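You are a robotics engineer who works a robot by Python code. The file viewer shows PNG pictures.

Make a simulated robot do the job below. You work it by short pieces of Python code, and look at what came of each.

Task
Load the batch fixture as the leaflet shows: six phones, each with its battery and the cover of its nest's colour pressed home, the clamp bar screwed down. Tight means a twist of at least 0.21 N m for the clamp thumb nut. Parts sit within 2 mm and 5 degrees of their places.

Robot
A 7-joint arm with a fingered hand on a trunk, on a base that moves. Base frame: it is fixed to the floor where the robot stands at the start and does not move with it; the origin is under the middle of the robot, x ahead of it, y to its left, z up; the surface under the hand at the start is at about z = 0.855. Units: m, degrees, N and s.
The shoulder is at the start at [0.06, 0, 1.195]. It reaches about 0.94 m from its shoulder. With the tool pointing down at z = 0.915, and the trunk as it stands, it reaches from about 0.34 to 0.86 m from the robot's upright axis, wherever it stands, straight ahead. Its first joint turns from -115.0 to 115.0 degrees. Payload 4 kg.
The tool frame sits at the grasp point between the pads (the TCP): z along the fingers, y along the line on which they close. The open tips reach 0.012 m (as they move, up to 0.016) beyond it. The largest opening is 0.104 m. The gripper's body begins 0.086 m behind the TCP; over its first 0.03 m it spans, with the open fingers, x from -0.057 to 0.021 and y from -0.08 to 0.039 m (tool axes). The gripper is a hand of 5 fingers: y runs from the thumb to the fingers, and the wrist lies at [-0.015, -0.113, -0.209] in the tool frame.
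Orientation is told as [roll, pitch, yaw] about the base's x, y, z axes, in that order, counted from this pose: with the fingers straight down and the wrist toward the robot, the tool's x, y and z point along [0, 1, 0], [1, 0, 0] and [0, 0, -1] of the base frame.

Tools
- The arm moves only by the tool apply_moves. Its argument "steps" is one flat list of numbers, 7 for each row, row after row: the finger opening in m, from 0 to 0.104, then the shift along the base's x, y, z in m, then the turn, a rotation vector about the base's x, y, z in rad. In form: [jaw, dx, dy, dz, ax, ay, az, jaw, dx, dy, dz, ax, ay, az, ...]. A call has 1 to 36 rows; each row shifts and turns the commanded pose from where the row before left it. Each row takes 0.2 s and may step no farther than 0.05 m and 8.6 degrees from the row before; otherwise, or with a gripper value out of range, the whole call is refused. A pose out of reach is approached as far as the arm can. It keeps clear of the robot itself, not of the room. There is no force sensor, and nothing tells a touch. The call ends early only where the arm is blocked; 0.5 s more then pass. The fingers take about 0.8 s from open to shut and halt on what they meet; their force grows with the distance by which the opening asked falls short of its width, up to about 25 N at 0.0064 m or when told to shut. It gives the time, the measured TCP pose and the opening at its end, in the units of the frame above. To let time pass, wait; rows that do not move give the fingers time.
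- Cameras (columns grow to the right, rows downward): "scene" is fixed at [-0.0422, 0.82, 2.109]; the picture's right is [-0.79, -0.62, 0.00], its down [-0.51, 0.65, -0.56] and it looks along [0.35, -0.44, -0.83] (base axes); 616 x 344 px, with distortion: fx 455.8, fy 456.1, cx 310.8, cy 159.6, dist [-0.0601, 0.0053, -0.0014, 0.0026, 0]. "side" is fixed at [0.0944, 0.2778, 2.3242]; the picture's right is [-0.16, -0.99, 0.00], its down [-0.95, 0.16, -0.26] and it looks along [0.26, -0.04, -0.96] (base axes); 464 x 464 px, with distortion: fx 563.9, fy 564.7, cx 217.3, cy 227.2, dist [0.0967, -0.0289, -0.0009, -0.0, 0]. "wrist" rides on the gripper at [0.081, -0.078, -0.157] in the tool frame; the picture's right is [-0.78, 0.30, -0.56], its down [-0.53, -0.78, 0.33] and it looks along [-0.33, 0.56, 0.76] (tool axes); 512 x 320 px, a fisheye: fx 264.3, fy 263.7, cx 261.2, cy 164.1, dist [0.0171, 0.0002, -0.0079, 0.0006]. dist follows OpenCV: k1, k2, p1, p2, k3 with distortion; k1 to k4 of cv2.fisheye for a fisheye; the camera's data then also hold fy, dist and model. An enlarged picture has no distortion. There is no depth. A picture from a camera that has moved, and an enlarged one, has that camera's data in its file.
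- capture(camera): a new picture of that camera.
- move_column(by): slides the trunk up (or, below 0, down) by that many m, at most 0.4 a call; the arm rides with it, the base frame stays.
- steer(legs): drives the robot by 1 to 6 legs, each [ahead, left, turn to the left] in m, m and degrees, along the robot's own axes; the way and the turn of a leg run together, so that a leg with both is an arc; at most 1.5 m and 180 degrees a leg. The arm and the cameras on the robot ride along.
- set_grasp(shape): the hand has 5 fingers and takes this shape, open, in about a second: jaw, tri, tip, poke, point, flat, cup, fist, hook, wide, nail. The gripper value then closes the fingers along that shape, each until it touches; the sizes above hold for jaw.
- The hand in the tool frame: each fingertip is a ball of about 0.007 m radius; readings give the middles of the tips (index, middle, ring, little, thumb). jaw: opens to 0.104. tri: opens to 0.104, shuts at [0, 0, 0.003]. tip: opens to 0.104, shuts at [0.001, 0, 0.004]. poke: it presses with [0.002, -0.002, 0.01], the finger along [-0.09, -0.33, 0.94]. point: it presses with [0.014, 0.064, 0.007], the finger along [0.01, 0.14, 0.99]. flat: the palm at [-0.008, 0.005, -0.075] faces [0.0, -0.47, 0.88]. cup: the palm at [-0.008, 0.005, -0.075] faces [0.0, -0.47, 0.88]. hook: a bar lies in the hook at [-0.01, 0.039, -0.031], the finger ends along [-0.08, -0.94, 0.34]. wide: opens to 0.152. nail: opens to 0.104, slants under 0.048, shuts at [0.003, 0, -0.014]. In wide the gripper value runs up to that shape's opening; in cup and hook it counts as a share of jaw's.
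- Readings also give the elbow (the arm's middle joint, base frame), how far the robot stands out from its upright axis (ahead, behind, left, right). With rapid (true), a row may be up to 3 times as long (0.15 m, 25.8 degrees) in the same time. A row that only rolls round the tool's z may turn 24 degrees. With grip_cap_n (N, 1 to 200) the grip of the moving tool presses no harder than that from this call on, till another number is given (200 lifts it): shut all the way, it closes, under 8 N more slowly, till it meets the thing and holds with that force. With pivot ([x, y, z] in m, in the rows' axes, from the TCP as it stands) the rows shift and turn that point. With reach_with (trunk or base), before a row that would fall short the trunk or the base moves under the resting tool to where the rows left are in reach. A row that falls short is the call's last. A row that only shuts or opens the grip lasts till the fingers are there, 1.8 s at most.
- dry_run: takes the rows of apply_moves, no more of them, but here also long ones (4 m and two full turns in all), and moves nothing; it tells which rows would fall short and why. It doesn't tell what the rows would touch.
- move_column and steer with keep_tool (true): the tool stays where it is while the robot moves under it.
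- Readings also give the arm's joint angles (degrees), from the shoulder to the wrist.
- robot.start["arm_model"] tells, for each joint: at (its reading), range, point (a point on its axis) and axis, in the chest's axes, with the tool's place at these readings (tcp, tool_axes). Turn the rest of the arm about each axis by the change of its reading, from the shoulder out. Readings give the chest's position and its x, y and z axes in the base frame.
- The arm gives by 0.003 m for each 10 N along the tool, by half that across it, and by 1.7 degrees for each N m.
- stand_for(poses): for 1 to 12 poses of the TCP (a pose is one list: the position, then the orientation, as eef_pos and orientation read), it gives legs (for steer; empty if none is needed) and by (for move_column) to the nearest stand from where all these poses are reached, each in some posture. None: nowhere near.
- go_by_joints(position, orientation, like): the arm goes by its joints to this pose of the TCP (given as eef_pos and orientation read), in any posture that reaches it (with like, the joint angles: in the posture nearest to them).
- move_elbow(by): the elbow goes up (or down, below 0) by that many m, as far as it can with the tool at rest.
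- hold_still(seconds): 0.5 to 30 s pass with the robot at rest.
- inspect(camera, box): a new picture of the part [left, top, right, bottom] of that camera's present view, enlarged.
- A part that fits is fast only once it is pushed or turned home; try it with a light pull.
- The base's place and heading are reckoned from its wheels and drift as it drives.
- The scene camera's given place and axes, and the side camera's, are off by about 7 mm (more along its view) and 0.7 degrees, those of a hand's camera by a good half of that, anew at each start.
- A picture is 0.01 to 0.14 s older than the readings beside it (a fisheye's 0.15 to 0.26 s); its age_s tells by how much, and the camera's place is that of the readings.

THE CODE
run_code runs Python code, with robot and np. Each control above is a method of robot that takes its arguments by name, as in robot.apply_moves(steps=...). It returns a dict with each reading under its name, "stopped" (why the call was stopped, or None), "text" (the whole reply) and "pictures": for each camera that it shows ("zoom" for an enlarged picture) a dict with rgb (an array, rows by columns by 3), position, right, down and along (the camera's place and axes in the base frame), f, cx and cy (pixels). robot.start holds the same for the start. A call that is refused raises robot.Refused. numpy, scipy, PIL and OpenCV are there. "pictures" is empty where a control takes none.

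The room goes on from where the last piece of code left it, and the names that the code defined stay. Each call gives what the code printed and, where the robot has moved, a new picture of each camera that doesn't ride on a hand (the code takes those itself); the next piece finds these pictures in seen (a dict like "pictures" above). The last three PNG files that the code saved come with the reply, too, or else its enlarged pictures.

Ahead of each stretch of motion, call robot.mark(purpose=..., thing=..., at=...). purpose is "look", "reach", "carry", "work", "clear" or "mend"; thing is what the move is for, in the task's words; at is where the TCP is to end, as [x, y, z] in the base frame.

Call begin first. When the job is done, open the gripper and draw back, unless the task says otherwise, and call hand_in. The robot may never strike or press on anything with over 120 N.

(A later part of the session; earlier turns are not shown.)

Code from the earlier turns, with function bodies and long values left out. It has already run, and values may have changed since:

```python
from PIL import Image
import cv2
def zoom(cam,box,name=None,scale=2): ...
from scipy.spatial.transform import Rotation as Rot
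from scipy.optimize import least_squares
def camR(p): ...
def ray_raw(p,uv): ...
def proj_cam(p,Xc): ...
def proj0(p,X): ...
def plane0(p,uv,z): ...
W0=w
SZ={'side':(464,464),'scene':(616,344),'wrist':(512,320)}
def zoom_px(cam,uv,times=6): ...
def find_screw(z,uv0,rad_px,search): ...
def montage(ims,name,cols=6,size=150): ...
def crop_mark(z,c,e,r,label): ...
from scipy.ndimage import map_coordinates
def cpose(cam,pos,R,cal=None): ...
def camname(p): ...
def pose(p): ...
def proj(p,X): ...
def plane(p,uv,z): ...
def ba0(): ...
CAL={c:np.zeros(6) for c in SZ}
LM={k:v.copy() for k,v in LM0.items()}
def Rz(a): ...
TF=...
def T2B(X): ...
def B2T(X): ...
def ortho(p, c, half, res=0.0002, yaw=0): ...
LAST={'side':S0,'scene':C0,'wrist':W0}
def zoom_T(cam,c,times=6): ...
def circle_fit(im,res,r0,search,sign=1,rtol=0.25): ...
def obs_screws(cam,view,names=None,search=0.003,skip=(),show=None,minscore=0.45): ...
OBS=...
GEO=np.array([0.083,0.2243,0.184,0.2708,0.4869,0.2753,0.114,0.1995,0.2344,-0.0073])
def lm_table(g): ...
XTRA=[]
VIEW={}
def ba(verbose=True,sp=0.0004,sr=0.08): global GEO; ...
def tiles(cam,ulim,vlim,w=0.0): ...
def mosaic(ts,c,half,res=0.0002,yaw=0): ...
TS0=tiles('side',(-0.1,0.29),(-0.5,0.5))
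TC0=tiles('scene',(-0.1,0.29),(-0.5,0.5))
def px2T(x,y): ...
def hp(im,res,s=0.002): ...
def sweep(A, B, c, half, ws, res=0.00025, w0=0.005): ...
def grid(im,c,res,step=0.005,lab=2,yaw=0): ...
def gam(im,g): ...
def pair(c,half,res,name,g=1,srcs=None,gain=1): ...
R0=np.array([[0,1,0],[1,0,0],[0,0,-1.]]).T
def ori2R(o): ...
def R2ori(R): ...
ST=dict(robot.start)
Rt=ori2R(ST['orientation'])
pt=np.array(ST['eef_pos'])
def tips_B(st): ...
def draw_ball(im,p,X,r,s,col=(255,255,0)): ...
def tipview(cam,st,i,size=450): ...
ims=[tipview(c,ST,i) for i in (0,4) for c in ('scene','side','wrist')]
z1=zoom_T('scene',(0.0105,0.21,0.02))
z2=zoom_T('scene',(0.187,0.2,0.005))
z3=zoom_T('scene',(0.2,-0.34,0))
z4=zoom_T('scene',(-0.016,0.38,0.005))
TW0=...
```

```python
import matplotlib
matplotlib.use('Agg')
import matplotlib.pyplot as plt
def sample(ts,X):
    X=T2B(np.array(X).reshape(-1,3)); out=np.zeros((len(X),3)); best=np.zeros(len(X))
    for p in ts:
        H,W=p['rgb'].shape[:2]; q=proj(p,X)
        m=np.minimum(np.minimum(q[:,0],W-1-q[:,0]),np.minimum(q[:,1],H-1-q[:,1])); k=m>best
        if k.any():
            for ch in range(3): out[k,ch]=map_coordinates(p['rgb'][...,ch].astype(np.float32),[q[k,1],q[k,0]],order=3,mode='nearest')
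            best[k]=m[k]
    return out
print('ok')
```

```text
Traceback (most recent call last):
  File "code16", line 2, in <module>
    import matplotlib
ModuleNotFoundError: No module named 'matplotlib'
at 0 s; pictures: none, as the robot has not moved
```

```python
from scipy.ndimage import gaussian_filter1d
from scipy.signal import find_peaks
def sample(ts,X):
    X=T2B(np.array(X).reshape(-1,3)); out=np.zeros((len(X),3)); best=np.zeros(len(X))
    for p in ts:
        H,W=p['rgb'].shape[:2]; q=proj(p,X)
        m=np.minimum(np.minimum(q[:,0],W-1-q[:,0]),np.minimum(q[:,1],H-1-q[:,1])); k=m>best
        if k.any():
            for ch in range(3): out[k,ch]=map_coordinates(p['rgb'][...,ch].astype(np.float32),[q[k,1],q[k,0]],order=1,mode='nearest')
            best[k]=m[k]
    return out
def edges(ts,axis,rng,span,w,thr=4,tf=None,sig=2):
    # profile along axis (0:u,1:v) over rng (mm), averaged over span (mm) of the other axis
    a=np.arange(rng[0],rng[1],0.05); b=np.linspace(span[0],span[1],40)
    A,B=np.meshgrid(a,b,indexing='ij'); X=np.zeros(A.shape+(3,)); X[...,axis]=A; X[...,1-axis]=B; X[...,2]=w
    X=X.reshape(-1,3)*1e-3
    if tf is not None: X=X@tf[1].T+tf[0]
    g=sample(ts,X).mean(1).reshape(A.shape).mean(1); d=gaussian_filter1d(g,sig,order=1)/0.05
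    pk,_=find_peaks(np.abs(d),height=thr,prominence=thr/2)
    return [(round(float(a[i]),2),int(d[i])) for i in pk]
for n,t in (('side',TS0),('scene',TC0),('wrist',TW0)):
    print(n,B2T(pose(t[0])[0]))
    print(' v far ',edges(t,1,(-195,-128),(47,58),10.5,thr=8))
    print(' v mid ',edges(t,1,(-195,-128),(-10,30),10.5,thr=8))
    print(' u left',edges(t,0,(-52,72),(-149,-142),10.5,thr=8))
    print(' u mid ',edges(t,0,(-52,72),(-167,-156),10.5,thr=8))
print(edges(TS0,1,(-195,195),(-38,-26),10.5,thr=15))
```

```text
side [-0.3689  0.0327  1.4766]
 v far  [(-188.6, -22), (-187.75, 31), (-186.55, 8), (-185.8, -76), (-184.55, 89), (-184.05, -18), (-139.0, -35), (-138.15, 42), (-136.2, -81), (-135.4, 16), (-135.0, -16), (-134.3, 62), (-133.55, -8)]
 v mid  [(-187.05, -30), (-186.3, 34), (-135.75, 8), (-135.0, -98), (-134.25, 95), (-133.5, -9)]
 u left [(-49.6, -18), (-48.1, -22), (-46.7, 13), (-45.1, -15), (-44.6, 76), (-43.7, -11), (-43.25, 9), (-42.4, -39), (-41.85, 28), (-24.2, -30), (-23.7, 19), (40.8, 12), (41.75, -106), (42.7, 113), (43.65, -20), (61.35, 21), (61.85, -90), (62.8, 16), (63.75, 90), (64.7, -15), (66.05, -49), (66.6, 35)]
 u mid  [(-49.15, -13), (-47.8, -49), (-46.0, 95), (-45.2, -17), (-24.85, 16), (-24.4, -48), (-23.5, 24), (41.6, -81), (42.85, 95), (43.8, -8), (64.4, -20), (65.3, 8)]
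scene [-0.5901  0.538   1.253 ]
 v far  [(-186.85, -31), (-183.55, 19), (-139.9, 8), (-137.15, -31), (-129.95, 24)]
 v mid  [(-131.5, -36), (-129.8, 29)]
 u left [(-50.15, -12), (-44.3, 31), (40.25, -23), (41.9, 37), (61.5, -23), (64.3, 38)]
 u mid  [(-50.05, -13), (-46.9, 30), (40.25, -23), (41.9, 37)]
wrist [-0.0081 -0.2663  0.4831]
 v far  [(-191.6, -40), (-188.65, 12), (-187.2, 93), (-185.15, -55), (-184.55, 46), (-178.15, -9), (-139.1, -59), (-137.3, 86), (-135.15, -41), (-134.5, 24), (-128.25, -24)]
 v mid  [(-189.8, -52), (-188.9, 106), (-137.95, -44), (-137.35, 35)]
 u left [(-45.6, -35), (-45.05, 71), (-42.95, -94), (-42.2, 70), (-23.3, -77), (-22.8, 66), (42.85, -76), (43.55, 85), (62.6, -83), (63.65, 84), (65.8, -47), (66.45, 31)]
 u mid  [(-45.25, -29), (-44.75, 54), (-23.25, -72), (-22.75, 58), (42.85, -78), (43.55, 90), (65.0, -31), (65.65, 16)]
[(-188.45, -39), (-187.85, 48), (-185.75, -85), (-184.65, 72), (-139.6, 18), (-139.1, -42), (-138.25, 59), (-136.95, 20), (-136.05, -118), (-134.25, 107), (-124.0, -42), (-123.15, 59), (-121.85, 22), (-120.95, -141), (-120.05, 161), (-119.55, -31), (-74.75, 19), (-74.25, -62), (-73.4, 71), (-72.05, 30), (-71.2, -111), (-69.85, 119), (-69.35, -38), (-59.15, -67), (-58.25, 80), (-56.95, 24), (-56.5, -106), (-55.6, 108), (-9.85, 19), (-9.4, -97), (-8.5, 88), (-7.2, 37), (-6.7, -151), (-5.8, 96), (5.75, -76), (6.6, 76), (8.4, -129), (9.25, 80), (9.75, -16), (55.75, -80), (56.35, 96), (57.15, -18), (57.6, 22), (58.1, -78), (58.95, 56), (70.55, -61), (71.4, 94), (72.7, 27), (73.2, -103), (74.0, 59), (120.25, -95), (121.1, 100), (122.4, 20), (122.95, -92), (123.65, 42), (134.8, -94), (135.9, 105), (137.5, 21), (138.1, -100), (138.7, 69), (184.8, -86), (185.65, 99), (187.75, -62), (188.5, 32)]
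at 0 s; pictures: none, as the robot has not moved
```

```python
NEST_U=0.0105; NEST_V=np.array([2.5,1.5,0.5,-0.5,-1.5,-2.5])*0.0646
def align2d(tmpl,ts,c,half,res,yaws=np.arange(-12,12.1,1.0)):
    # planar pose of tmpl near c
    T=hp(tmpl,res); best=None; c=np.array(c,float); yaw=0
    for it,(ys,m) in enumerate(((yaws,0.008),(np.arange(-1,1.01,0.25),0.0015))):
        sc=[]
        for y in yaw+ys:
            im=hp(mosaic(ts,c,(half[0]+m,half[1]+m),res,yaw=y),res)
            r=cv2.matchTemplate(im,T,cv2.TM_CCOEFF_NORMED); iy,ix=np.unravel_index(np.argmax(r),r.shape)
            iy=np.clip(iy,1,r.shape[0]-2); ix=np.clip(ix,1,r.shape[1]-2)
            sub=lambda a,b,c_:(a-c_)/(2*(a-2*b+c_))
            dy=iy+sub(*r[iy-1:iy+2,ix])-(r.shape[0]-1)/2; dx=ix+sub(*r[iy,ix-1:ix+2])-(r.shape[1]-1)/2
            sc.append((r[iy,ix],y,Rz(y)@np.array([-dy*res,-dx*res,0])))
        i=int(np.clip(np.argmax([s[0] for s in sc]),1,len(sc)-2))
        yaw=sc[i][1]+(ys[1]-ys[0])*sub(sc[i-1][0],sc[i][0],sc[i+1][0]); c=c+sc[i][2]
    return c,yaw,sc[i][0]
res=0.0003
tp=mosaic(TS0,(-0.0152,0.3032,0.0138),(0.051,0.021),res)
PH={}
for n,(x,y) in dict(nr=(327,516),nm=(209,517),nl=(89,513),fr=(327,296),fm=(200,296),fl=(81,304)).items():
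    PH[n]=align2d(tp,TS0,np.r_[px2T(x,y),0.0138],(0.051,0.021),res,yaws=np.arange(-9,9.1,1.5)); print(n,PH[n][0]*1e3,round(PH[n][1],2),round(PH[n][2],2),T2B(PH[n][0]))
def Rtool(yawT,roll=0,pitch=0): # yaw relative to the table
    return Rz(TF['yaw']+yawT)@R0
def dry(poses):
    p=np.array(ST['eef_pos']); R=ori2R(ST['orientation']); rows=[]
    for q,Q in poses:
        rows+=[0.06,*(q-p),*Rot.from_matrix(Q@R.T).as_rotvec()]; p,R=q,Q
    return robot.dry_run(steps=[float(a) for a in rows])['text']
up=np.array([0,0,0.06])
print(dry([(T2B(PH[n][0]+d),Rtool(90)) for n in PH for d in (up,0*up,up)]))
print(dry([(T2B([u,v,0.01]),Rtool(90)) for u,v in [(0.01,0.16),(0.01,-0.16),(0.14,0.16),(0.14,-0.16),(-0.015,-0.305),(-0.015,-0.455),(0.115,-0.455),(0.115,-0.305)]]))
```

```text
nr [-15.1942 303.2044  13.8   ] 0.0 0.99 [0.4892 0.4875 0.868 ]
nm [-15.771  373.4046  13.8   ] 3.1 0.96 [0.5004 0.5568 0.868 ]
nl [-13.9117 445.4451  13.8   ] -4.66 0.92 [0.5144 0.6275 0.868 ]
fr [116.1236 303.2022  13.8   ] -0.06 0.94 [0.6187 0.4655 0.868 ]
fm [116.1382 378.9967  13.8   ] -0.08 0.93 [0.6314 0.5402 0.868 ]
fl [110.6541 450.5812  13.8   ] 2.33 0.91 [0.638  0.6117 0.868 ]
would fall short: row 13, 14, 15, 16, 17, 18 (row 13: joint 4 at its end (1 is at the shoulder); short by 0.011 m and 0.0 degrees; no clear posture reaches the last pose from here; it does with the base 0.2 m ahead and 0.0 to the left; with reach_with the robot looks for a place from which the rows are in reach)
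fingertips at the last pose, as now bent (base frame): [[0.641, 0.67, 0.925], [0.658, 0.668, 0.924], [0.674, 0.665, 0.928], [0.689, 0.661, 0.947], [0.627, 0.554, 0.926]]
every row is in reach
fingertips at the last pose, as now bent (base frame): [[0.518, -0.076, 0.861], [0.535, -0.078, 0.86], [0.552, -0.08, 0.864], [0.566, -0.085, 0.883], [0.505, -0.192, 0.862]]
at 0 s; pictures: scene, side
```

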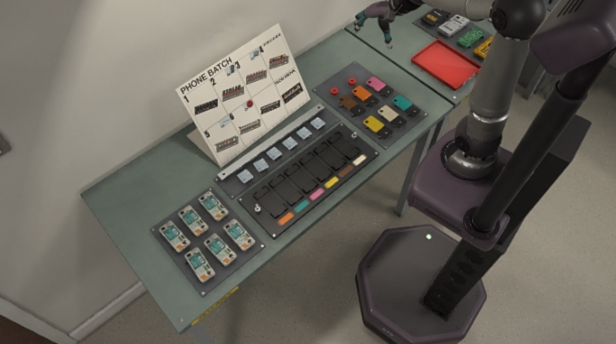

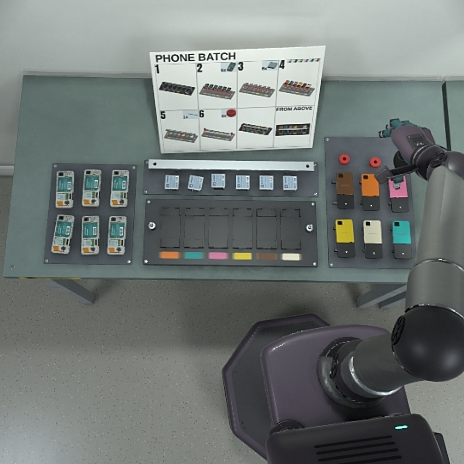

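```python
AM=robot.start['arm_model']; q0=np.array(AM['at']); RNG=np.array(AM['range'])
def fk(q,allpts=False):
    R=np.eye(3); t=np.zeros(3); pts=[]
    for i in range(7):
        a=np.array(AM['axis'][i]); p=np.array(AM['point'][i]); Ri=Rot.from_rotvec(a/np.linalg.norm(a)*np.radians(q[i]-q0[i])).as_matrix()
        pts.append(R@p+t); t=t+R@(p-Ri@p); R=R@Ri
    out=(R@np.array(AM['tcp'])+t, R@np.array(AM['tool_axes']).T)
    return out+(pts,) if allpts else out
def ik(p,R,chest,qi):
    mid=RNG.mean(1); hr=(RNG[:,1]-RNG[:,0])/2
    def f(q):
        a,A=fk(q); return np.r_[(a+chest-p)*1000,Rot.from_matrix(A@R.T).as_rotvec()*300,0.5*((q-mid)/hr)**3,0.003*q[2]]
    s=least_squares(f,np.clip(qi,RNG[:,0]+1,RNG[:,1]-1),bounds=(RNG[:,0],RNG[:,1]),max_nfev=60)
    return s.x,np.linalg.norm(s.fun[:6])
keys={'fl':(0.111,0.4506,92),'nl':(-0.014,0.445,85),'n1':(0.01,0.16,90),'n4':(0.01,-0.03,90),'n6':(0.01,-0.16,90),'b6':(0.14,-0.16,90),'pink':(0.112,-0.457,92),'teal':(-0.015,-0.455,90),'bar':(0.187,0,0),'barP':(0.01,0,0),'nut2':(0.2,-0.395,0)}
for sh in ([0.043,0.135],[0.05,0.12]):
    print(sh)
    for k,(u,v,y) in keys.items():
        q,e=ik(T2B([u,v,0.012]),Rtool(y),np.r_[sh,1.1955],np.array([0,40,0,90,40 if y==0 else -60,35,-40]))
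        print(' ',k,q.round(0),round(e,2))
print(robot.stand_for(poses=[[*map(float,T2B([u,v,0.012])),0,0,float(y+TF['yaw'])] for u,v,y in keys.values()])['text'])
```

```text
[0.043, 0.135]
  fl [-27.  82.  22.  40.  14.  38. -66.] 0.0
  nl [-28.  69.  25.  73.   4.  11. -47.] 0.0
  n1 [ 21.  65.  43. 108.  -8.   9. -74.] 0.0
  n4 [ 54.  66.  45. 114. -14.  22. -94.] 0.0
  n6 [  67.   64.   41.  107.   -8.   37. -113.] 0.0
  b6 [  53.   71.   38.   81.   -3.   50. -111.] 0.0
  pink [  62.   85.   28.   35.   -3.   89. -134.] 0.0
  teal [  79.   72.   28.   67.   -5.   74. -140.] 0.0
  bar [ -3.  55.  -0. 102.  30. -15. -19.] 0.0
  barP [-11.  49.   1. 133.  22. -39.  -0.] 0.0
  nut2 [ 55.  64.  15.  81.  53.  13. -92.] 0.01
[0.05, 0.12]
  fl [-32.  82.  12.  38.  27.  39. -69.] 0.0
  nl [-33.  68.  20.  72.  18.  12. -56.] 0.01
  n1 [ 19.  65.  42. 108. -10.   7. -71.] 0.0
  n4 [ 52.  66.  45. 115. -15.  20. -91.] 0.0
  n6 [  67.   64.   42.  110.   -9.   35. -111.] 0.0
  b6 [  52.   70.   39.   84.   -3.   47. -110.] 0.0
  pink [  65.   83.   32.   43.   -7.   85. -132.] 0.0
  teal [  80.   70.   28.   72.   -5.   72. -140.] 0.0
  bar [ -6.  54.  -0. 104.  33. -16. -20.] 0.0
  barP [-12.  49.   4. 133.  26. -40.  -2.] 0.0
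  nut2 [  55.   63.   16.   84.   61.   11. -100.] 0.01
legs: [[0.225, 0.075, 0.0]]
by: -0.3
at 0 s; pictures: scene, side
```

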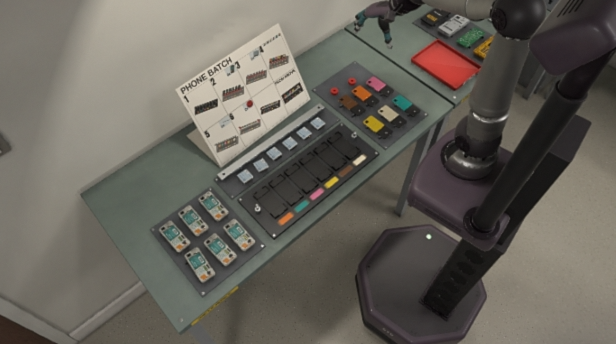

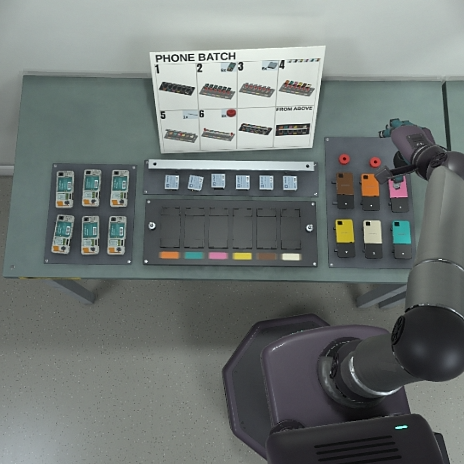

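```python
def upd(r,show=True):
    global ST
    ST={k:v for k,v in r.items() if k!='pictures'}
    if show: print('t',r['t'],'stopped',r['stopped'],'pos',r['eef_pos'],'ori',r['orientation'],'w',r['gripper_width'],'q',r['joint angles'])
    return r
robot.mark(purpose='reach',thing='phones',at=[0.53,-0.031,1.183])
r=upd(robot.steer(legs=[[0.05,0.125,0]])); print(r['text'])
r=upd(robot.set_grasp(shape='tri')); print(r['text'])
LAST['wrist']=robot.capture(camera='wrist')['pictures']['wrist']; W1=LAST['wrist']
print({k:v for k,v in W1.items() if k!='rgb'})
ims=[]; o1=obs_screws('wrist',1,search=0.006,show=ims); montage(ims,'a.png',cols=8)
Image.fromarray(W1['rgb']).resize((1024,640),Image.LANCZOS).save('b.png')
```

```text
t 1.7 stopped None pos [0.5302, -0.0281, 1.1827] ori [-0.1, 0.1, 0.0] w 0.1035 q [20.3, 5.6, -9.5, 110.0, 32.3, 35.6, -51.2]
t: 1.7
eef_pos: [0.5302, -0.0281, 1.1827]
orientation: [-0.1, 0.1, 0.0]
gripper_width: 0.1035
shape: jaw
fingertips: [[0.0059, 0.0584, 0.0026], [-0.0119, 0.0586, 0.0036], [-0.0279, 0.0589, 0.0007], [-0.0438, 0.0571, -0.0187], [0.0, -0.0586, 0.0027]]
joint angles: [20.3, 5.6, -9.5, 110.0, 32.3, 35.6, -51.2]
elbow: [0.1427, 0.1151, 1.5433]
trunk travel left (down, up): [-0.775, 0.215]
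robot x, y, heading: [0.0508, 0.1287, -0.1]
stands out: [0.556, 0.276, 0.276, 0.276]
chest position: [0.0503, 0.127, 1.1946]
chest axes: [[1.0, 0.0005, -0.0009], [-0.0005, 1.0, -0.0005], [0.0009, 0.0005, 1.0]]
t 2.6 stopped None pos [0.5301, -0.0282, 1.1828] ori [0.0, 0.1, 0.0] w 0.1021 q [20.3, 5.6, -9.5, 110.0, 32.3, 35.6, -51.2]
t: 2.6
eef_pos: [0.5301, -0.0282, 1.1828]
orientation: [0.0, 0.1, 0.0]
gripper_width: 0.1021
shape: tri
fingertips: [[0.0088, 0.0571, 0.0029], [-0.0092, 0.0589, 0.0041], [-0.0246, -0.0066, -0.0528], [-0.0363, -0.0091, -0.0577], [0.0, -0.0586, 0.0027]]
joint angles: [20.3, 5.6, -9.5, 110.0, 32.3, 35.6, -51.2]
elbow: [0.1427, 0.1151, 1.5433]
trunk travel left (down, up): [-0.775, 0.215]
robot x, y, heading: [0.0509, 0.129, -0.1]
stands out: [0.555, 0.276, 0.276, 0.276]
chest position: [0.0503, 0.127, 1.1946]
chest axes: [[1.0, 0.0005, -0.0008], [-0.0005, 1.0, -0.0002], [0.0008, 0.0002, 1.0]]
{'position': array([0.4515, 0.0526, 1.3389]), 'right': array([ 0.2974, -0.7754,  0.557 ]), 'down': array([-0.7773, -0.5355, -0.3304]), 'along': array([ 0.5544, -0.3347, -0.762 ]), 'f': 264.3, 'cx': 261.2, 'cy': 164.1, 'fy': 263.7, 'dist': array([ 0.0171,  0.0002, -0.0079,  0.0006]), 'model': 'fisheye', 'age_s': 0.233}
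at 3 s; pictures: scene, side, a.png, b.png
```

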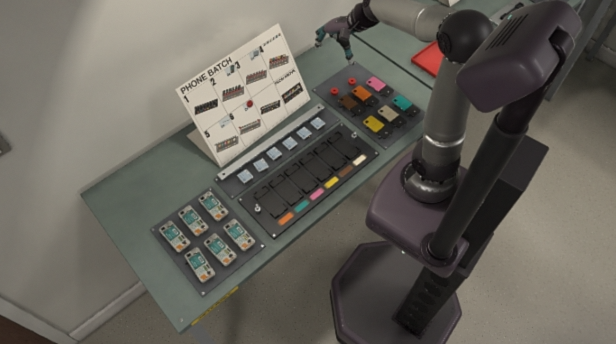

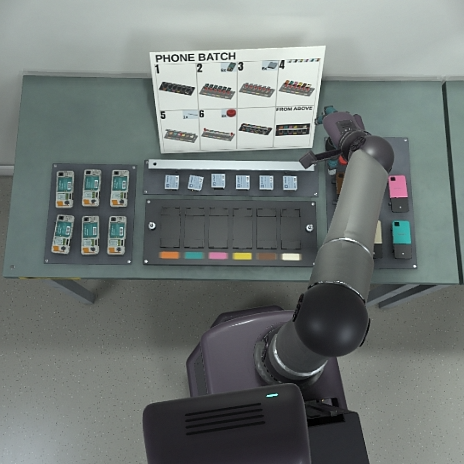

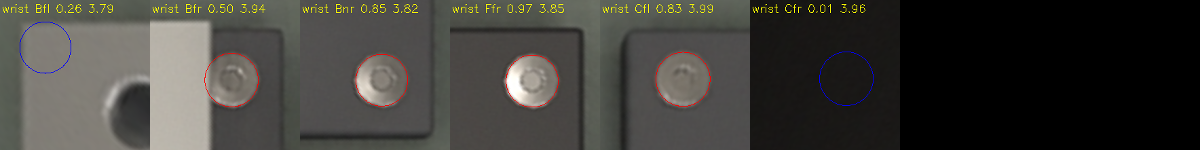

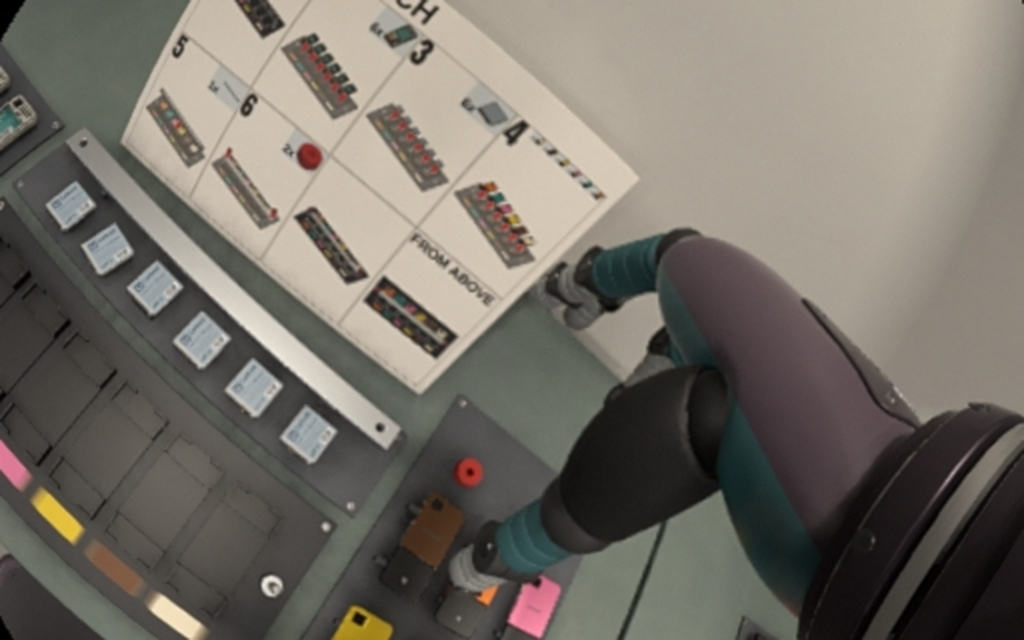

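```python
GEO=np.r_[GEO[:10],-0.0646,0.0646,-0.0013]
_lm_old=lm_table
def lm_table(g):
    d=_lm_old(g[:10])
    for i in range(6): d['L%d'%i]=np.array([g[10],(2.5-i)*g[11],g[12]])
    return d
for k,v in lm_table(GEO).items(): LM[k]=T2B(v)
def label_fit(im,res):
    g=cv2.GaussianBlur(im.astype(np.float32).max(2),(0,0),1.5); n=(np.array(g.shape)-1)/2
    pu=g[:,int(n[1]-0.015/res):int(n[1]+0.015/res)].mean(1); pv=g[int(n[0]-0.004/res):int(n[0]+0.004/res)].mean(0)
    def two(p):
        d=np.gradient(p); h=len(d)//2; a=1+np.argmax(d[1:h]); b=h+np.argmin(d[h:-1])
        sub=lambda i:i+(d[i-1]-d[i+1])/(2*(d[i-1]-2*d[i]+d[i+1])+1e-9)
        return sub(a),sub(b)
    a,b=two(pu); c,d=two(pv)
    return np.array([-((a+b)/2-n[0])*res,-((c+d)/2-n[1])*res,0]),(b-a)*res,(d-c)*res
def inview(cam,X,m=8):
    P=LAST[cam]; pos,R=pose(P); v=(X-pos)@R
    if v[2]/np.linalg.norm(v)<0.5: return False
    uv=proj(P,X)[0]; W,H=SZ[cam]; return m<uv[0]<W-m and m<uv[1]<H-m
def zoom_pts(cam,Xs,pad=3,maxt=6):
    # one enlarged picture that holds all of the points (table frame)
    P=LAST[cam]; q=proj(P,T2B(Xs)); W,H=SZ[cam]; lo=q.min(0)-pad; hi=q.max(0)+pad; c=(lo+hi)/2
    hw=np.maximum((hi-lo)/2,[W/maxt/2*(0.7 if cam=='wrist' else 1),H/maxt/2])
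    lo=np.clip(c-hw,0,[W,H]); hi=np.clip(c+hw,0,[W,H])
    return robot.inspect(camera=cam,box=[float(a) for a in (*lo,*hi)])['pictures']['zoom']
def box3(c,hu,hv): return np.array([[c[0]+a*hu,c[1]+b*hv,c[2]] for a in (-1,1) for b in (-1,1)])
def obs_labels(cam,view,show=None,skip=()):
    out=[]
    for i in range(6):
        k='L%d'%i; c=B2T(LM[k])
        if k in skip or not all(inview(cam,X,2) for X in T2B(box3(c,0.011,0.027))): continue
        z=zoom_pts(cam,box3(c,0.014,0.03)); im=ortho(z,c,(0.014,0.03),0.0001)
        d,lu,lv=label_fit(im,0.0001); ok=abs(lu-0.018)<0.0005 and abs(lv-0.0488)<0.0007
        pos,R=pose(z); ray=(T2B(c+d)-pos)@R; ray/=np.linalg.norm(ray)
        if ok: out.append(dict(cam=cam,name=k,ray=ray,pos=np.array(z['position']),R=camR(z),view=view))
        if show is not None:
            im=cv2.resize(im,(220,220)); cv2.putText(im,f'{k} {lu*1e3:.1f} {lv*1e3:.1f} {ok}',(2,18),0,0.55,(255,255,0),1); show.append(im)
    return out
SCREWS=[k for k in LM if k[0]!='L']
FREE={0:(0.003,0.3)}
def ba(verbose=True,sp=0.0004,sr=0.05):
    global GEO
    views=sorted({o['view'] for o in OBS if o['cam']=='wrist'}); ng=len(GEO); b=22+ng
    x0=np.r_[CAL['side'],CAL['scene'],CAL['wrist'],TF['o'],np.radians(TF['yaw']),GEO,np.concatenate([VIEW.get(v,np.zeros(6)) for v in views])]
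    groups={}
    for o in OBS: groups.setdefault((o['cam'],o['view'] if o['cam']=='wrist' else 0),[]).append(o)
    order=[o for g in groups.values() for o in g]
    def un(x):
        cal={'side':x[:6],'scene':x[6:12],'wrist':x[12:18]}
        R=Rz(np.degrees(x[21]))
        lm={k:R@v+x[18:21] for k,v in lm_table(x[22:b]).items()}
        vw={v:x[b+6*i:b+6+6*i] for i,v in enumerate(views)}
        return cal,lm,vw
    def f(x):
        cal,lm,vw=un(x); res=[]
        for (cam,view),g in groups.items():
            pos,R=cpose(cam,g[0]['pos'],g[0]['R'],cal)
            if cam=='wrist':
                d=vw[view]; pos=pos+d[:3]; R=Rot.from_rotvec(d[3:]).as_matrix()@R
            v=(np.array([lm[o['name']] for o in g])-pos)@R
            res.append(((v-np.array([o['ray'] for o in g])*np.linalg.norm(v,axis=1)[:,None])/0.00012).ravel())
        res=list(np.concatenate(res))
        for c,(a,b_) in {'side':(.008,.7),'scene':(.008,.7),'wrist':(.004,.4)}.items():
            res+=list(cal[c][:3]/a*1.5)+list(cal[c][3:]/np.radians(b_)*1.5)
        for v in views:
            a,b_=FREE.get(v,(sp,sr)); res+=list(vw[v][:3]/[a,a,sp])+list(vw[v][3:]/np.radians([sr,sr,b_]))
        for g in XTRA: res+=list(g(x,cal,lm))
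        return np.array(res)
    s=least_squares(f,x0,x_scale=0.001,loss='soft_l1',f_scale=2.5,max_nfev=25)
    cal,lm,vw=un(s.x); CAL.update(cal); LM.update(lm); VIEW.update(vw); GEO=s.x[22:b].copy()
    TF['o']=s.x[18:21].copy(); TF['yaw']=np.degrees(s.x[21])
    r=np.linalg.norm(s.fun[:3*len(OBS)].reshape(-1,3)*0.12,axis=1)
    sd=np.sqrt(np.diag(np.linalg.pinv(s.jac.T@s.jac)))
    if verbose:
        print('rms mm',np.sqrt((r**2).mean()).round(3),'max',r.max().round(3),[(o['cam'],o['name'],o['view'],round(a,2)) for o,a in zip(order,r) if a>0.35])
        print('TF',TF['o'],round(TF['yaw'],3),'sd',sd[18:21]*1e3,np.degrees(sd[21]).round(3)); print('GEO',GEO*1e3)
        print('wrist',CAL['wrist'][:3]*1e3,np.degrees(CAL['wrist'][3:]),'sd',sd[12:15]*1e3)
        for v in views[-8:]: print(' view',v,vw[v][:3]*1e3,np.degrees(vw[v][3:]))
    return s
ims=[]
OBS+=[o for o in o1 if o['name']!='Bfr']+obs_labels('side',0,ims)+obs_labels('scene',0,ims)+obs_labels('wrist',1,ims)
ba()
OBS+=obs_screws('wrist',1,names=['Bnl','Pfr','Ffl'],show=ims)
montage(ims,'a.png',cols=8)
TW1=[zoom_T('wrist',c) for c in [(0.14,-0.16,0.005),(0.14,-0.097,0.005),(0.0105,-0.21,0.02),(0.187,-0.2,0.01),(0.21,-0.312,0.005)]]
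```

```text
rms mm 0.075 max 0.181 []
TF [0.4522 0.1853 0.8549] -9.694 sd [2.3875 2.374  3.8789] 0.186
GEO [ 82.8326 224.1995 183.8359 270.6743 486.7894 274.816  114.0891 198.995  234.3033  -7.1459 -64.729   64.6456  -0.0722]
wrist [-1.3727  0.615  -0.044 ] [-0.1927 -0.1456 -0.0258] sd [2.2911 2.3366 2.6005]
 view 0 [-1.4387 -0.6343 -0.0191] [-0.0091 -0.0078  0.0296]
 view 1 [ 0.0048  0.0277 -0.0016] [ 0.0105  0.016  -0.0021]
at 3 s; pictures: a.png
```

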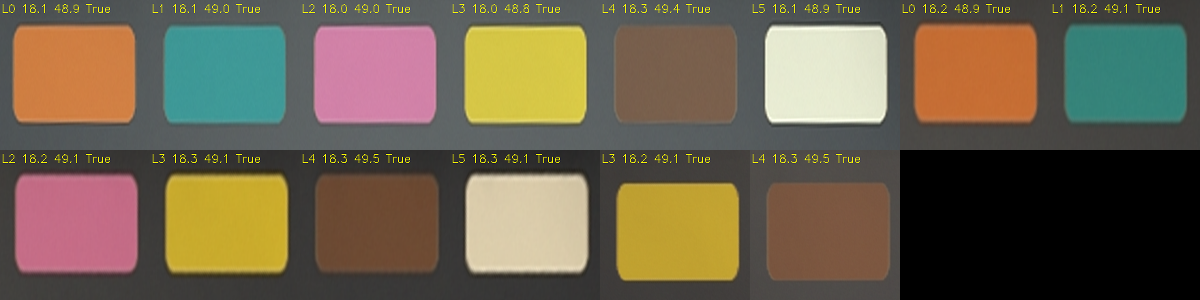

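```python
CAMT=np.array([0.081,-0.078,-0.1565]); CAMR=Rt.T@camR(W0)
CMD=dict(p=np.array(ST['eef_pos']),R=ori2R(ST['orientation']),jaw=0.102)
def send(P,Rs,J,show=True,**kw):
    rows=[]; p,R=CMD['p'],CMD['R']
    for q,Q,j in zip(P,Rs,J):
        rows+=[float(j),*map(float,q-p),*map(float,Rot.from_matrix(Q@R.T).as_rotvec())]; p,R=q,Q
    r=robot.apply_moves(steps=rows,**kw)
    upd(r,False)
    CMD.update(p=np.array(p),R=R,jaw=float(J[-1]))
    if r['stopped']: print('STOPPED',r['text'])
    if show:
        print('t',r['t'],'rows',len(P),'T',B2T(r['eef_pos'])*1e3,'err',(np.array(r['eef_pos'])-CMD['p'])@Rz(TF['yaw'])*1e3,'rot',np.degrees(Rot.from_matrix(ori2R(r['orientation'])@R.T).as_rotvec())@Rz(TF['yaw']),'w',r['gripper_width'],'q',r['joint angles'])
    return r
def plan(p1,R1=None,jaw=None,c0=None,c1=None,step=0.04,rstep=7.0,nmin=2,rwin=(0,1),jwin=(0,1),start=None):
    # cubic Bezier from the commanded pose; c0, c1: offsets of the inner control points; eased speed
    p0,Ra,j0=start or (CMD['p'],CMD['R'],CMD['jaw']); p1=np.array(p1,float); R1=Ra if R1 is None else R1; jaw=j0 if jaw is None else jaw
    a=p0+((p1-p0)/3 if c0 is None else np.array(c0)); b=p1+((p0-p1)/3 if c1 is None else np.array(c1))
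    t=np.linspace(0,1,400)[:,None]; C=(1-t)**3*p0+3*t*(1-t)**2*a+3*t*t*(1-t)*b+t**3*p1
    L=np.r_[0,np.cumsum(np.linalg.norm(np.diff(C,axis=0),axis=1))]
    rv=Rot.from_matrix(R1@Ra.T).as_rotvec(); ang=np.degrees(np.linalg.norm(rv))
    for n in range(nmin,37):
        x=np.arange(n+1)/n; s=0.75*(3*x**2-2*x**3)+0.25*x
        P=np.stack([np.interp(s*L[-1],L,C[:,k]) for k in range(3)],1) if L[-1]>1e-9 else np.tile(p1,(n+1,1))
        sr=np.clip((s-rwin[0])/(rwin[1]-rwin[0]),0,1); sj=np.clip((s-jwin[0])/(jwin[1]-jwin[0]),0,1)
        if np.linalg.norm(np.diff(P,axis=0),axis=1).max()<=step and np.diff(sr).max()*ang<=rstep: break
    return list(P[1:]),[Rot.from_rotvec(rv*k).as_matrix()@Ra for k in sr[1:]],list(j0+(jaw-j0)*sj[1:])
def move(p1,R1=None,jaw=None,kw={},**k): return send(*plan(p1,R1,jaw,**k),**kw)
UP=np.array([0,0,1.])
NV=[2]
def wlook(add=True,show=None,skip=(),search=0.003):
    LAST['wrist']=robot.capture(camera='wrist')['pictures']['wrist']
    if not add: return
    v=NV[0]; NV[0]+=1
    o=obs_screws('wrist',v,names=[k for k in SCREWS if k not in skip and np.linalg.norm(LM[k]-LAST['wrist']['position'])<0.55],search=search,show=show,minscore=0.6)+obs_labels('wrist',v,show,skip)
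    print('view',v,[a['name'] for a in o]); return o
def savew(name='w.png'): Image.fromarray(LAST['wrist']['rgb']).resize((1024,640),Image.LANCZOS).save(name)
c,y,_=PH['nr']
tgt=T2B(c+[0,0,0.04])
robot.mark(purpose='reach',thing='phone (near right)',at=[float(a) for a in T2B(c)])
move(tgt,Rtool(90+y),0.066,c0=[-0.06,0.17,-0.03],c1=[0,-0.02,0.12],step=0.047,rstep=8,rwin=(0,0.9))
ims=[]; o2=wlook(show=ims,search=0.006); montage(ims,'a.png',cols=8); savew()
```

```text
t 7.6 rows 18 T [-17.3349 299.5666  55.1931] err [-2.1407 -3.6377  1.3931] rot [ 0.     -0.      0.1921] w 0.0648 q [-12.7, 53.3, 26.6, 100.2, 51.0, 11.2, -104.2]
view 2 ['Pfr', 'Pnl', 'Pnr', 'Fnl']
at 8 s; pictures: scene, side, a.png, w.png
```

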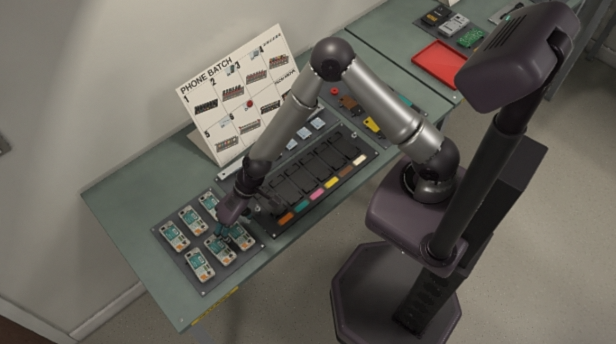

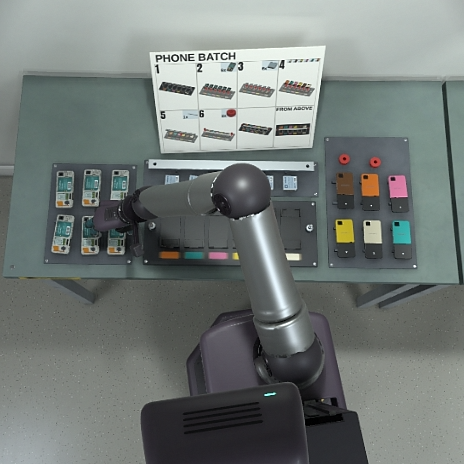

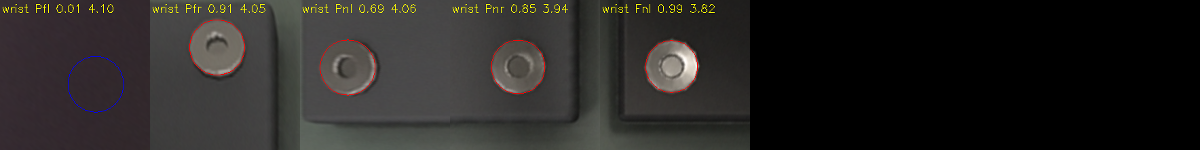

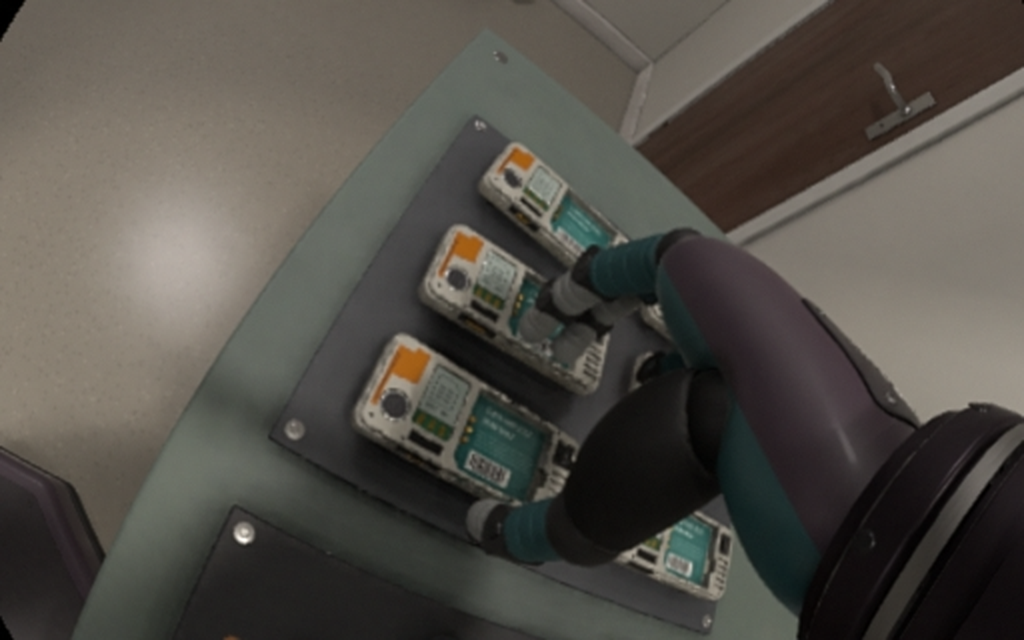

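```python
OBS+=o2; ba()
def toolcam(p=None):
    p=p or LAST['wrist']; R=camR(p)@CAMR.T; return np.array(p['position'])-R@CAMT,R
pc,Rc=toolcam(); print('tool by camera reading',B2T(pc)*1e3,'eef',B2T(ST['eef_pos'])*1e3, R2ori(Rc), ST['orientation'])
print(ST['fingertips'],ST['trunk travel left (down, up)'],ST['chest position'],ST['robot x, y, heading'])
ims=[tipview(c,ST,i) for i in (0,4) for c in ('scene','side','wrist')]
montage(ims,'a.png',cols=3,size=450)
z=zoom_T('scene',B2T(ST['eef_pos'])+[0,0,0.01]); Image.fromarray(gam(z['rgb'],0.7)).resize((1232,692),Image.LANCZOS).save('b.png')
```

```text
rms mm 0.072 max 0.193 []
TF [0.4506 0.1861 0.8605] -9.711 sd [0.7741 0.9762 2.7907] 0.185
GEO [ 82.2166 222.5358 182.4502 268.6599 483.1731 272.7308 113.2324 197.4905 232.5648  -7.0832 -64.242   64.1667  -0.0829]
wrist [-2.2916 -0.2073 -2.7857] [-0.2685 -0.1447 -0.0382] sd [1.5215 1.2532 2.066 ]
 view 0 [-1.1599  0.3037  0.1416] [-0.0051 -0.0224  0.0442]
 view 1 [-0.001   0.0432  0.1022] [0.0076 0.0086 0.0105]
 view 2 [-0.0144 -0.0189 -0.2293] [-0.0238  0.0019 -0.014 ]
tool by camera reading [-15.2923 300.0741  48.0192] eef [-15.6962 299.0095  49.6394] [-0.0148 -0.0432 80.6298] [0.0, 0.0, 80.5]
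[[0.0081, 0.0402, 0.0041], [-0.0095, 0.0395, 0.0039], [-0.0249, -0.0066, -0.0547], [-0.0355, -0.0083, -0.0626], [0.0008, -0.0416, 0.0024]] [-0.775, 0.215] [0.052, 0.1277, 1.194] [0.0509, 0.1289, -0.1]
at 8 s; pictures: a.png, b.png
```

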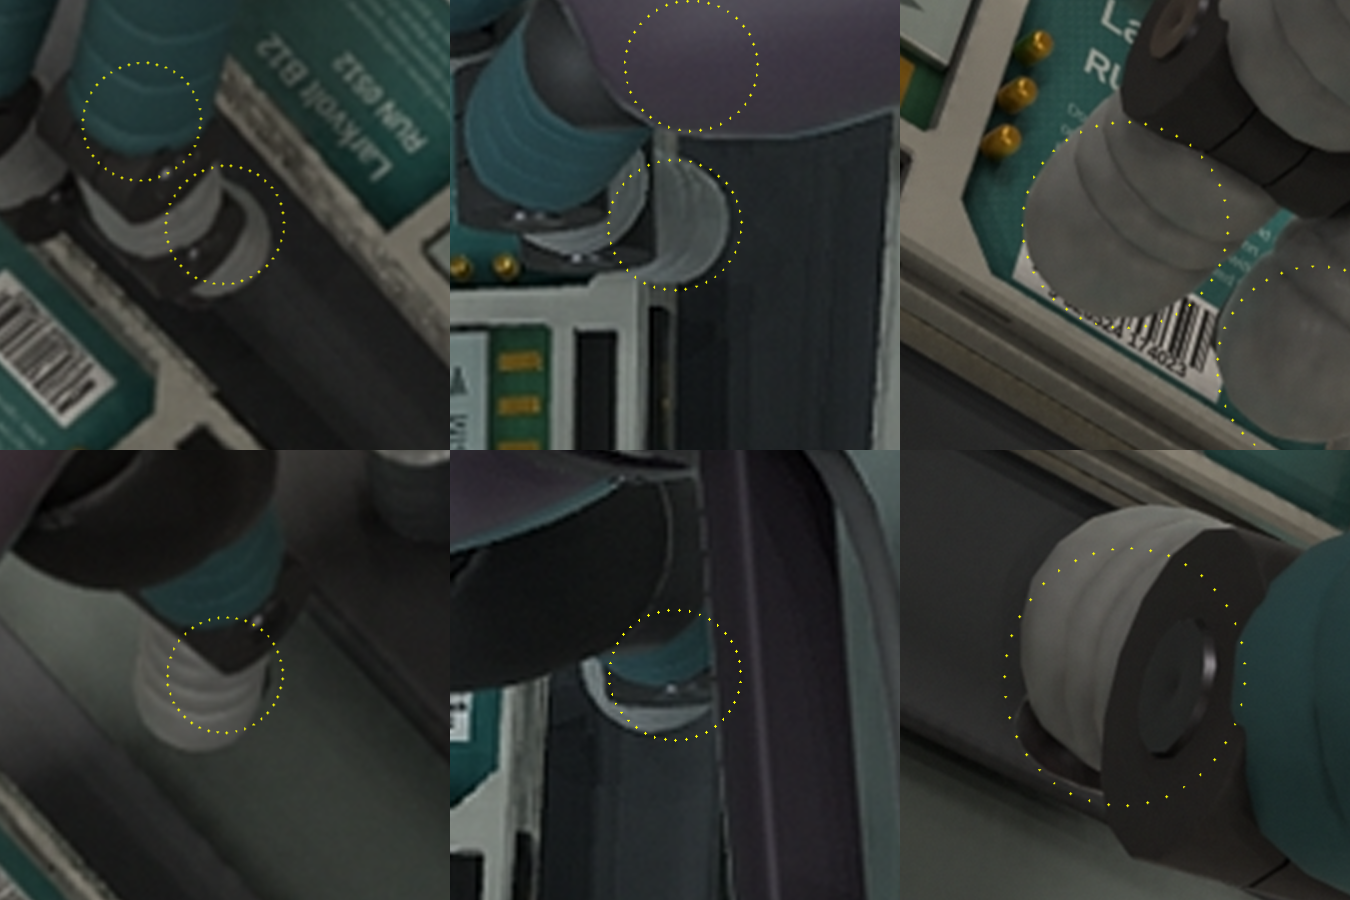

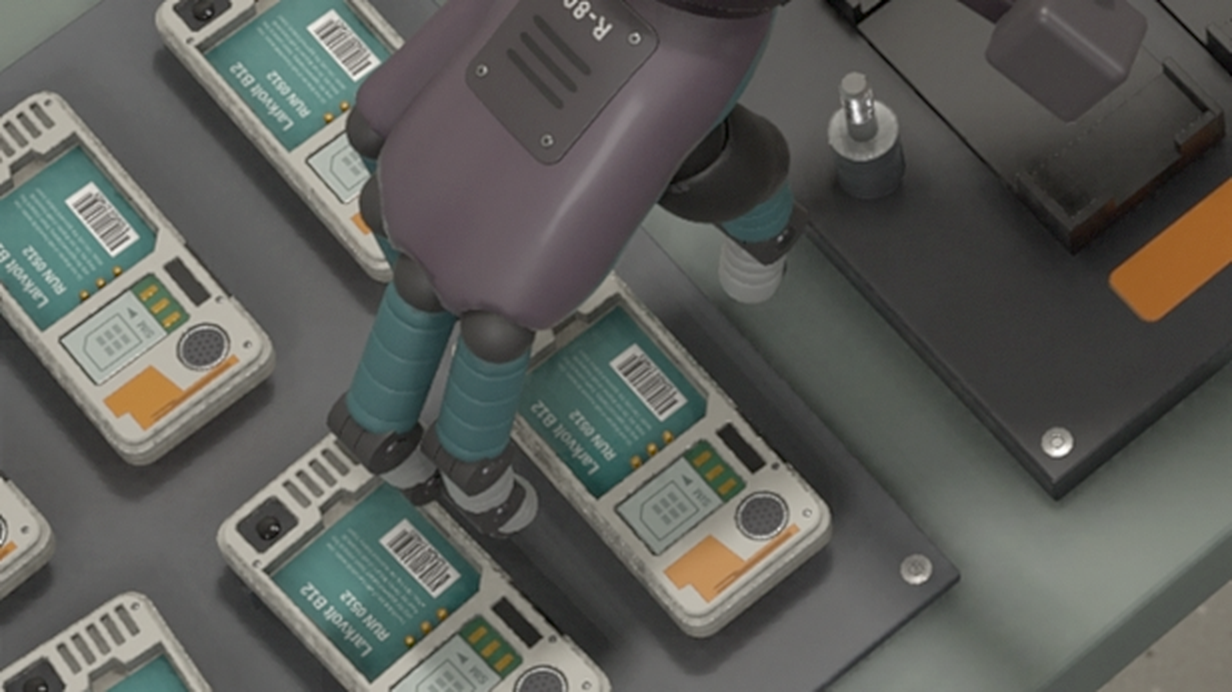

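```python
print(ba(verbose=False).cost)
def sil_points(cam,X,r,arcs,times=6,rng=0.0028,z=None):
    z=z or zoom_px(cam,proj(LAST[cam],X)[0],times); pos,R=pose(z); d=X-pos; d/=np.linalg.norm(d)
    a=R[:,0]-d*(R[:,0]@d); a/=np.linalg.norm(a); b=np.cross(d,a)   # right, down
    g=cv2.GaussianBlur(z['rgb'].astype(np.float32),(0,0),0.8); rays=[]; px=[]
    for lo,hi in arcs:
        for t in np.radians(np.arange(lo,hi+.1,6)):
            rr=np.arange(r-rng,r+rng,0.00004); P=X+np.outer(rr,a*np.cos(t)+b*np.sin(t)); q=proj(z,P)
            v=np.stack([map_coordinates(g[...,k],[q[:,1],q[:,0]],order=1,mode='nearest') for k in range(3)],1)
            dv=np.linalg.norm(gaussian_filter1d(v,3,axis=0,order=1),axis=1); i=np.argmax(dv)
            w_=P[i]-pos; rays.append((pos,w_/np.linalg.norm(w_))); px.append(q[i])
    return rays,px,z
def fit_ball(X,r,spec):
    X=np.array(X); zs={}
    for it in range(2):
        rays=[]; pxs={}
        for cam,arcs in spec.items():
            a,px,z=sil_points(cam,X,r,arcs,rng=0.0028 if it==0 else 0.001,z=zs.get(cam)); rays+=a; zs[cam]=z; pxs[cam]=px
        s=least_squares(lambda x:[(np.linalg.norm(np.cross(x[:3]-p,d))-x[3])*1e3 for p,d in rays],np.r_[X,r],loss='cauchy',f_scale=0.2,x_scale=1e-3)
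        X,r=s.x[:3],s.x[3]
    ims=[]
    for cam,z in zs.items():
        k=4 if cam!='wrist' else 2; im=cv2.resize(gam(z['rgb'],0.7),None,fx=k,fy=k,interpolation=cv2.INTER_CUBIC); draw_ball(im,z,X,r,k)
        for q in pxs[cam]: cv2.circle(im,(int((q[0]+.5)*k),int((q[1]+.5)*k)),1,(255,0,0),-1)
        c=(proj(z,X)[0]+.5)*k; ims.append(cv2.warpAffine(im,np.array([[1,0,200-c[0]],[0,1,200-c[1]]]),(400,400)))
    return X,r,np.median(np.abs(s.fun)),ims
tb=np.array(ST['fingertips'])@Rc.T+pc
Xi,ri,e,i1=fit_ball(tb[0],0.0068,{'scene':[(-70,60)],'side':[(-70,100)],'wrist':[(50,200)]}); print(B2T(Xi)*1e3,ri,e,(Xi-pc)@Rc*1e3,np.array(ST['fingertips'][0])*1e3)
Xt,rt,e,i2=fit_ball(tb[4],0.0072,{'scene':[(30,170)],'side':[(80,170)],'wrist':[(150,270)]}); print(B2T(Xt)*1e3,rt,e,(Xt-pc)@Rc*1e3,np.array(ST['fingertips'][4])*1e3)
montage(i1+i2,'a.png',cols=3,size=400)
```

```text
16.354142923391613
[-22.8432 340.8167  42.3969] 0.0068062608263906345 0.10080197404864749 [ 7.3099 40.7825  5.6511] [ 8.1 40.2  4.1]
[-14.2644 260.3512  44.5745] 0.007560624466658999 0.08050123164750778 [ -0.7907 -39.7308   3.4149] [  0.8 -41.6   2.4]
at 8 s; pictures: a.png
```

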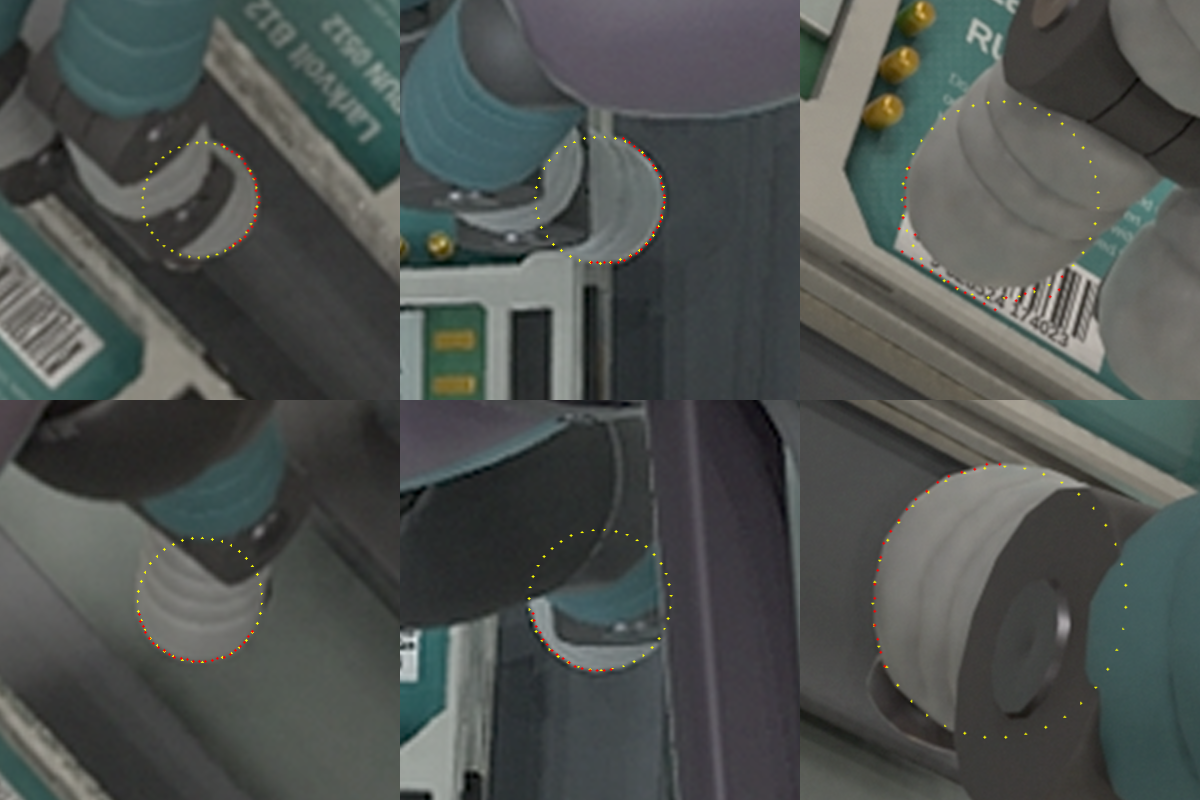

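```python
pw,Rw=pose(LAST['wrist']); pw=pw+VIEW[2][:3]
TIPC=[((Xi-pw)@Rw,np.array(ST['fingertips'][0])),((Xt-pw)@Rw,np.array(ST['fingertips'][4]))]
def tipres(x,cal,lm):
    c=cal['wrist']; out=[]
    for vc,vt in TIPC:
        out+=list((CAMT+CAMR@(c[:3]+Rot.from_rotvec(c[3:]).apply(vc))-vt)/0.0006)
    return out
XTRA[:]=[tipres]; s=ba(); print(np.array(tipres(None,CAL,None))*0.6)
c=PH['nr'][0]*GEO[11]/0.06465
TP=[zoom_T('wrist',c+[du,dv,0],4.5) for du in (-0.04,-0.015,0.01,0.04) for dv in (-0.012,0.012)]
Image.fromarray(gam(np.vstack([np.hstack([t['rgb'] for t in TP[0:2]]),np.hstack([t['rgb'] for t in TP[4:6]])]),0.7)).resize((1300,1300),Image.LANCZOS).save('a.png')
```

```text
rms mm 0.073 max 0.182 []
TF [0.4496 0.1862 0.8623] -9.697 sd [0.5282 0.4941 0.7942] 0.093
GEO [ 82.0423 222.0661 182.0717 268.0952 482.1622 272.1839 112.9965 197.0815 232.0754  -7.0758 -64.1109  64.0303  -0.0733]
wrist [-2.7949 -0.3028 -4.4116] [-0.2636 -0.1199 -0.0623] sd [0.4619 0.445  0.4263]
 view 0 [-1.065   0.0335  0.0224] [ 0.0077 -0.0148  0.046 ]
 view 1 [-0.0274 -0.1698 -0.0249] [-0.0141  0.0205  0.0135]
 view 2 [0.0154 0.2082 0.029 ] [ 0.0019 -0.0045 -0.0125]
[ 0.1237 -0.3309  0.2721 -0.6939  0.9572 -0.2559]
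at 8 s; pictures: a.png
```

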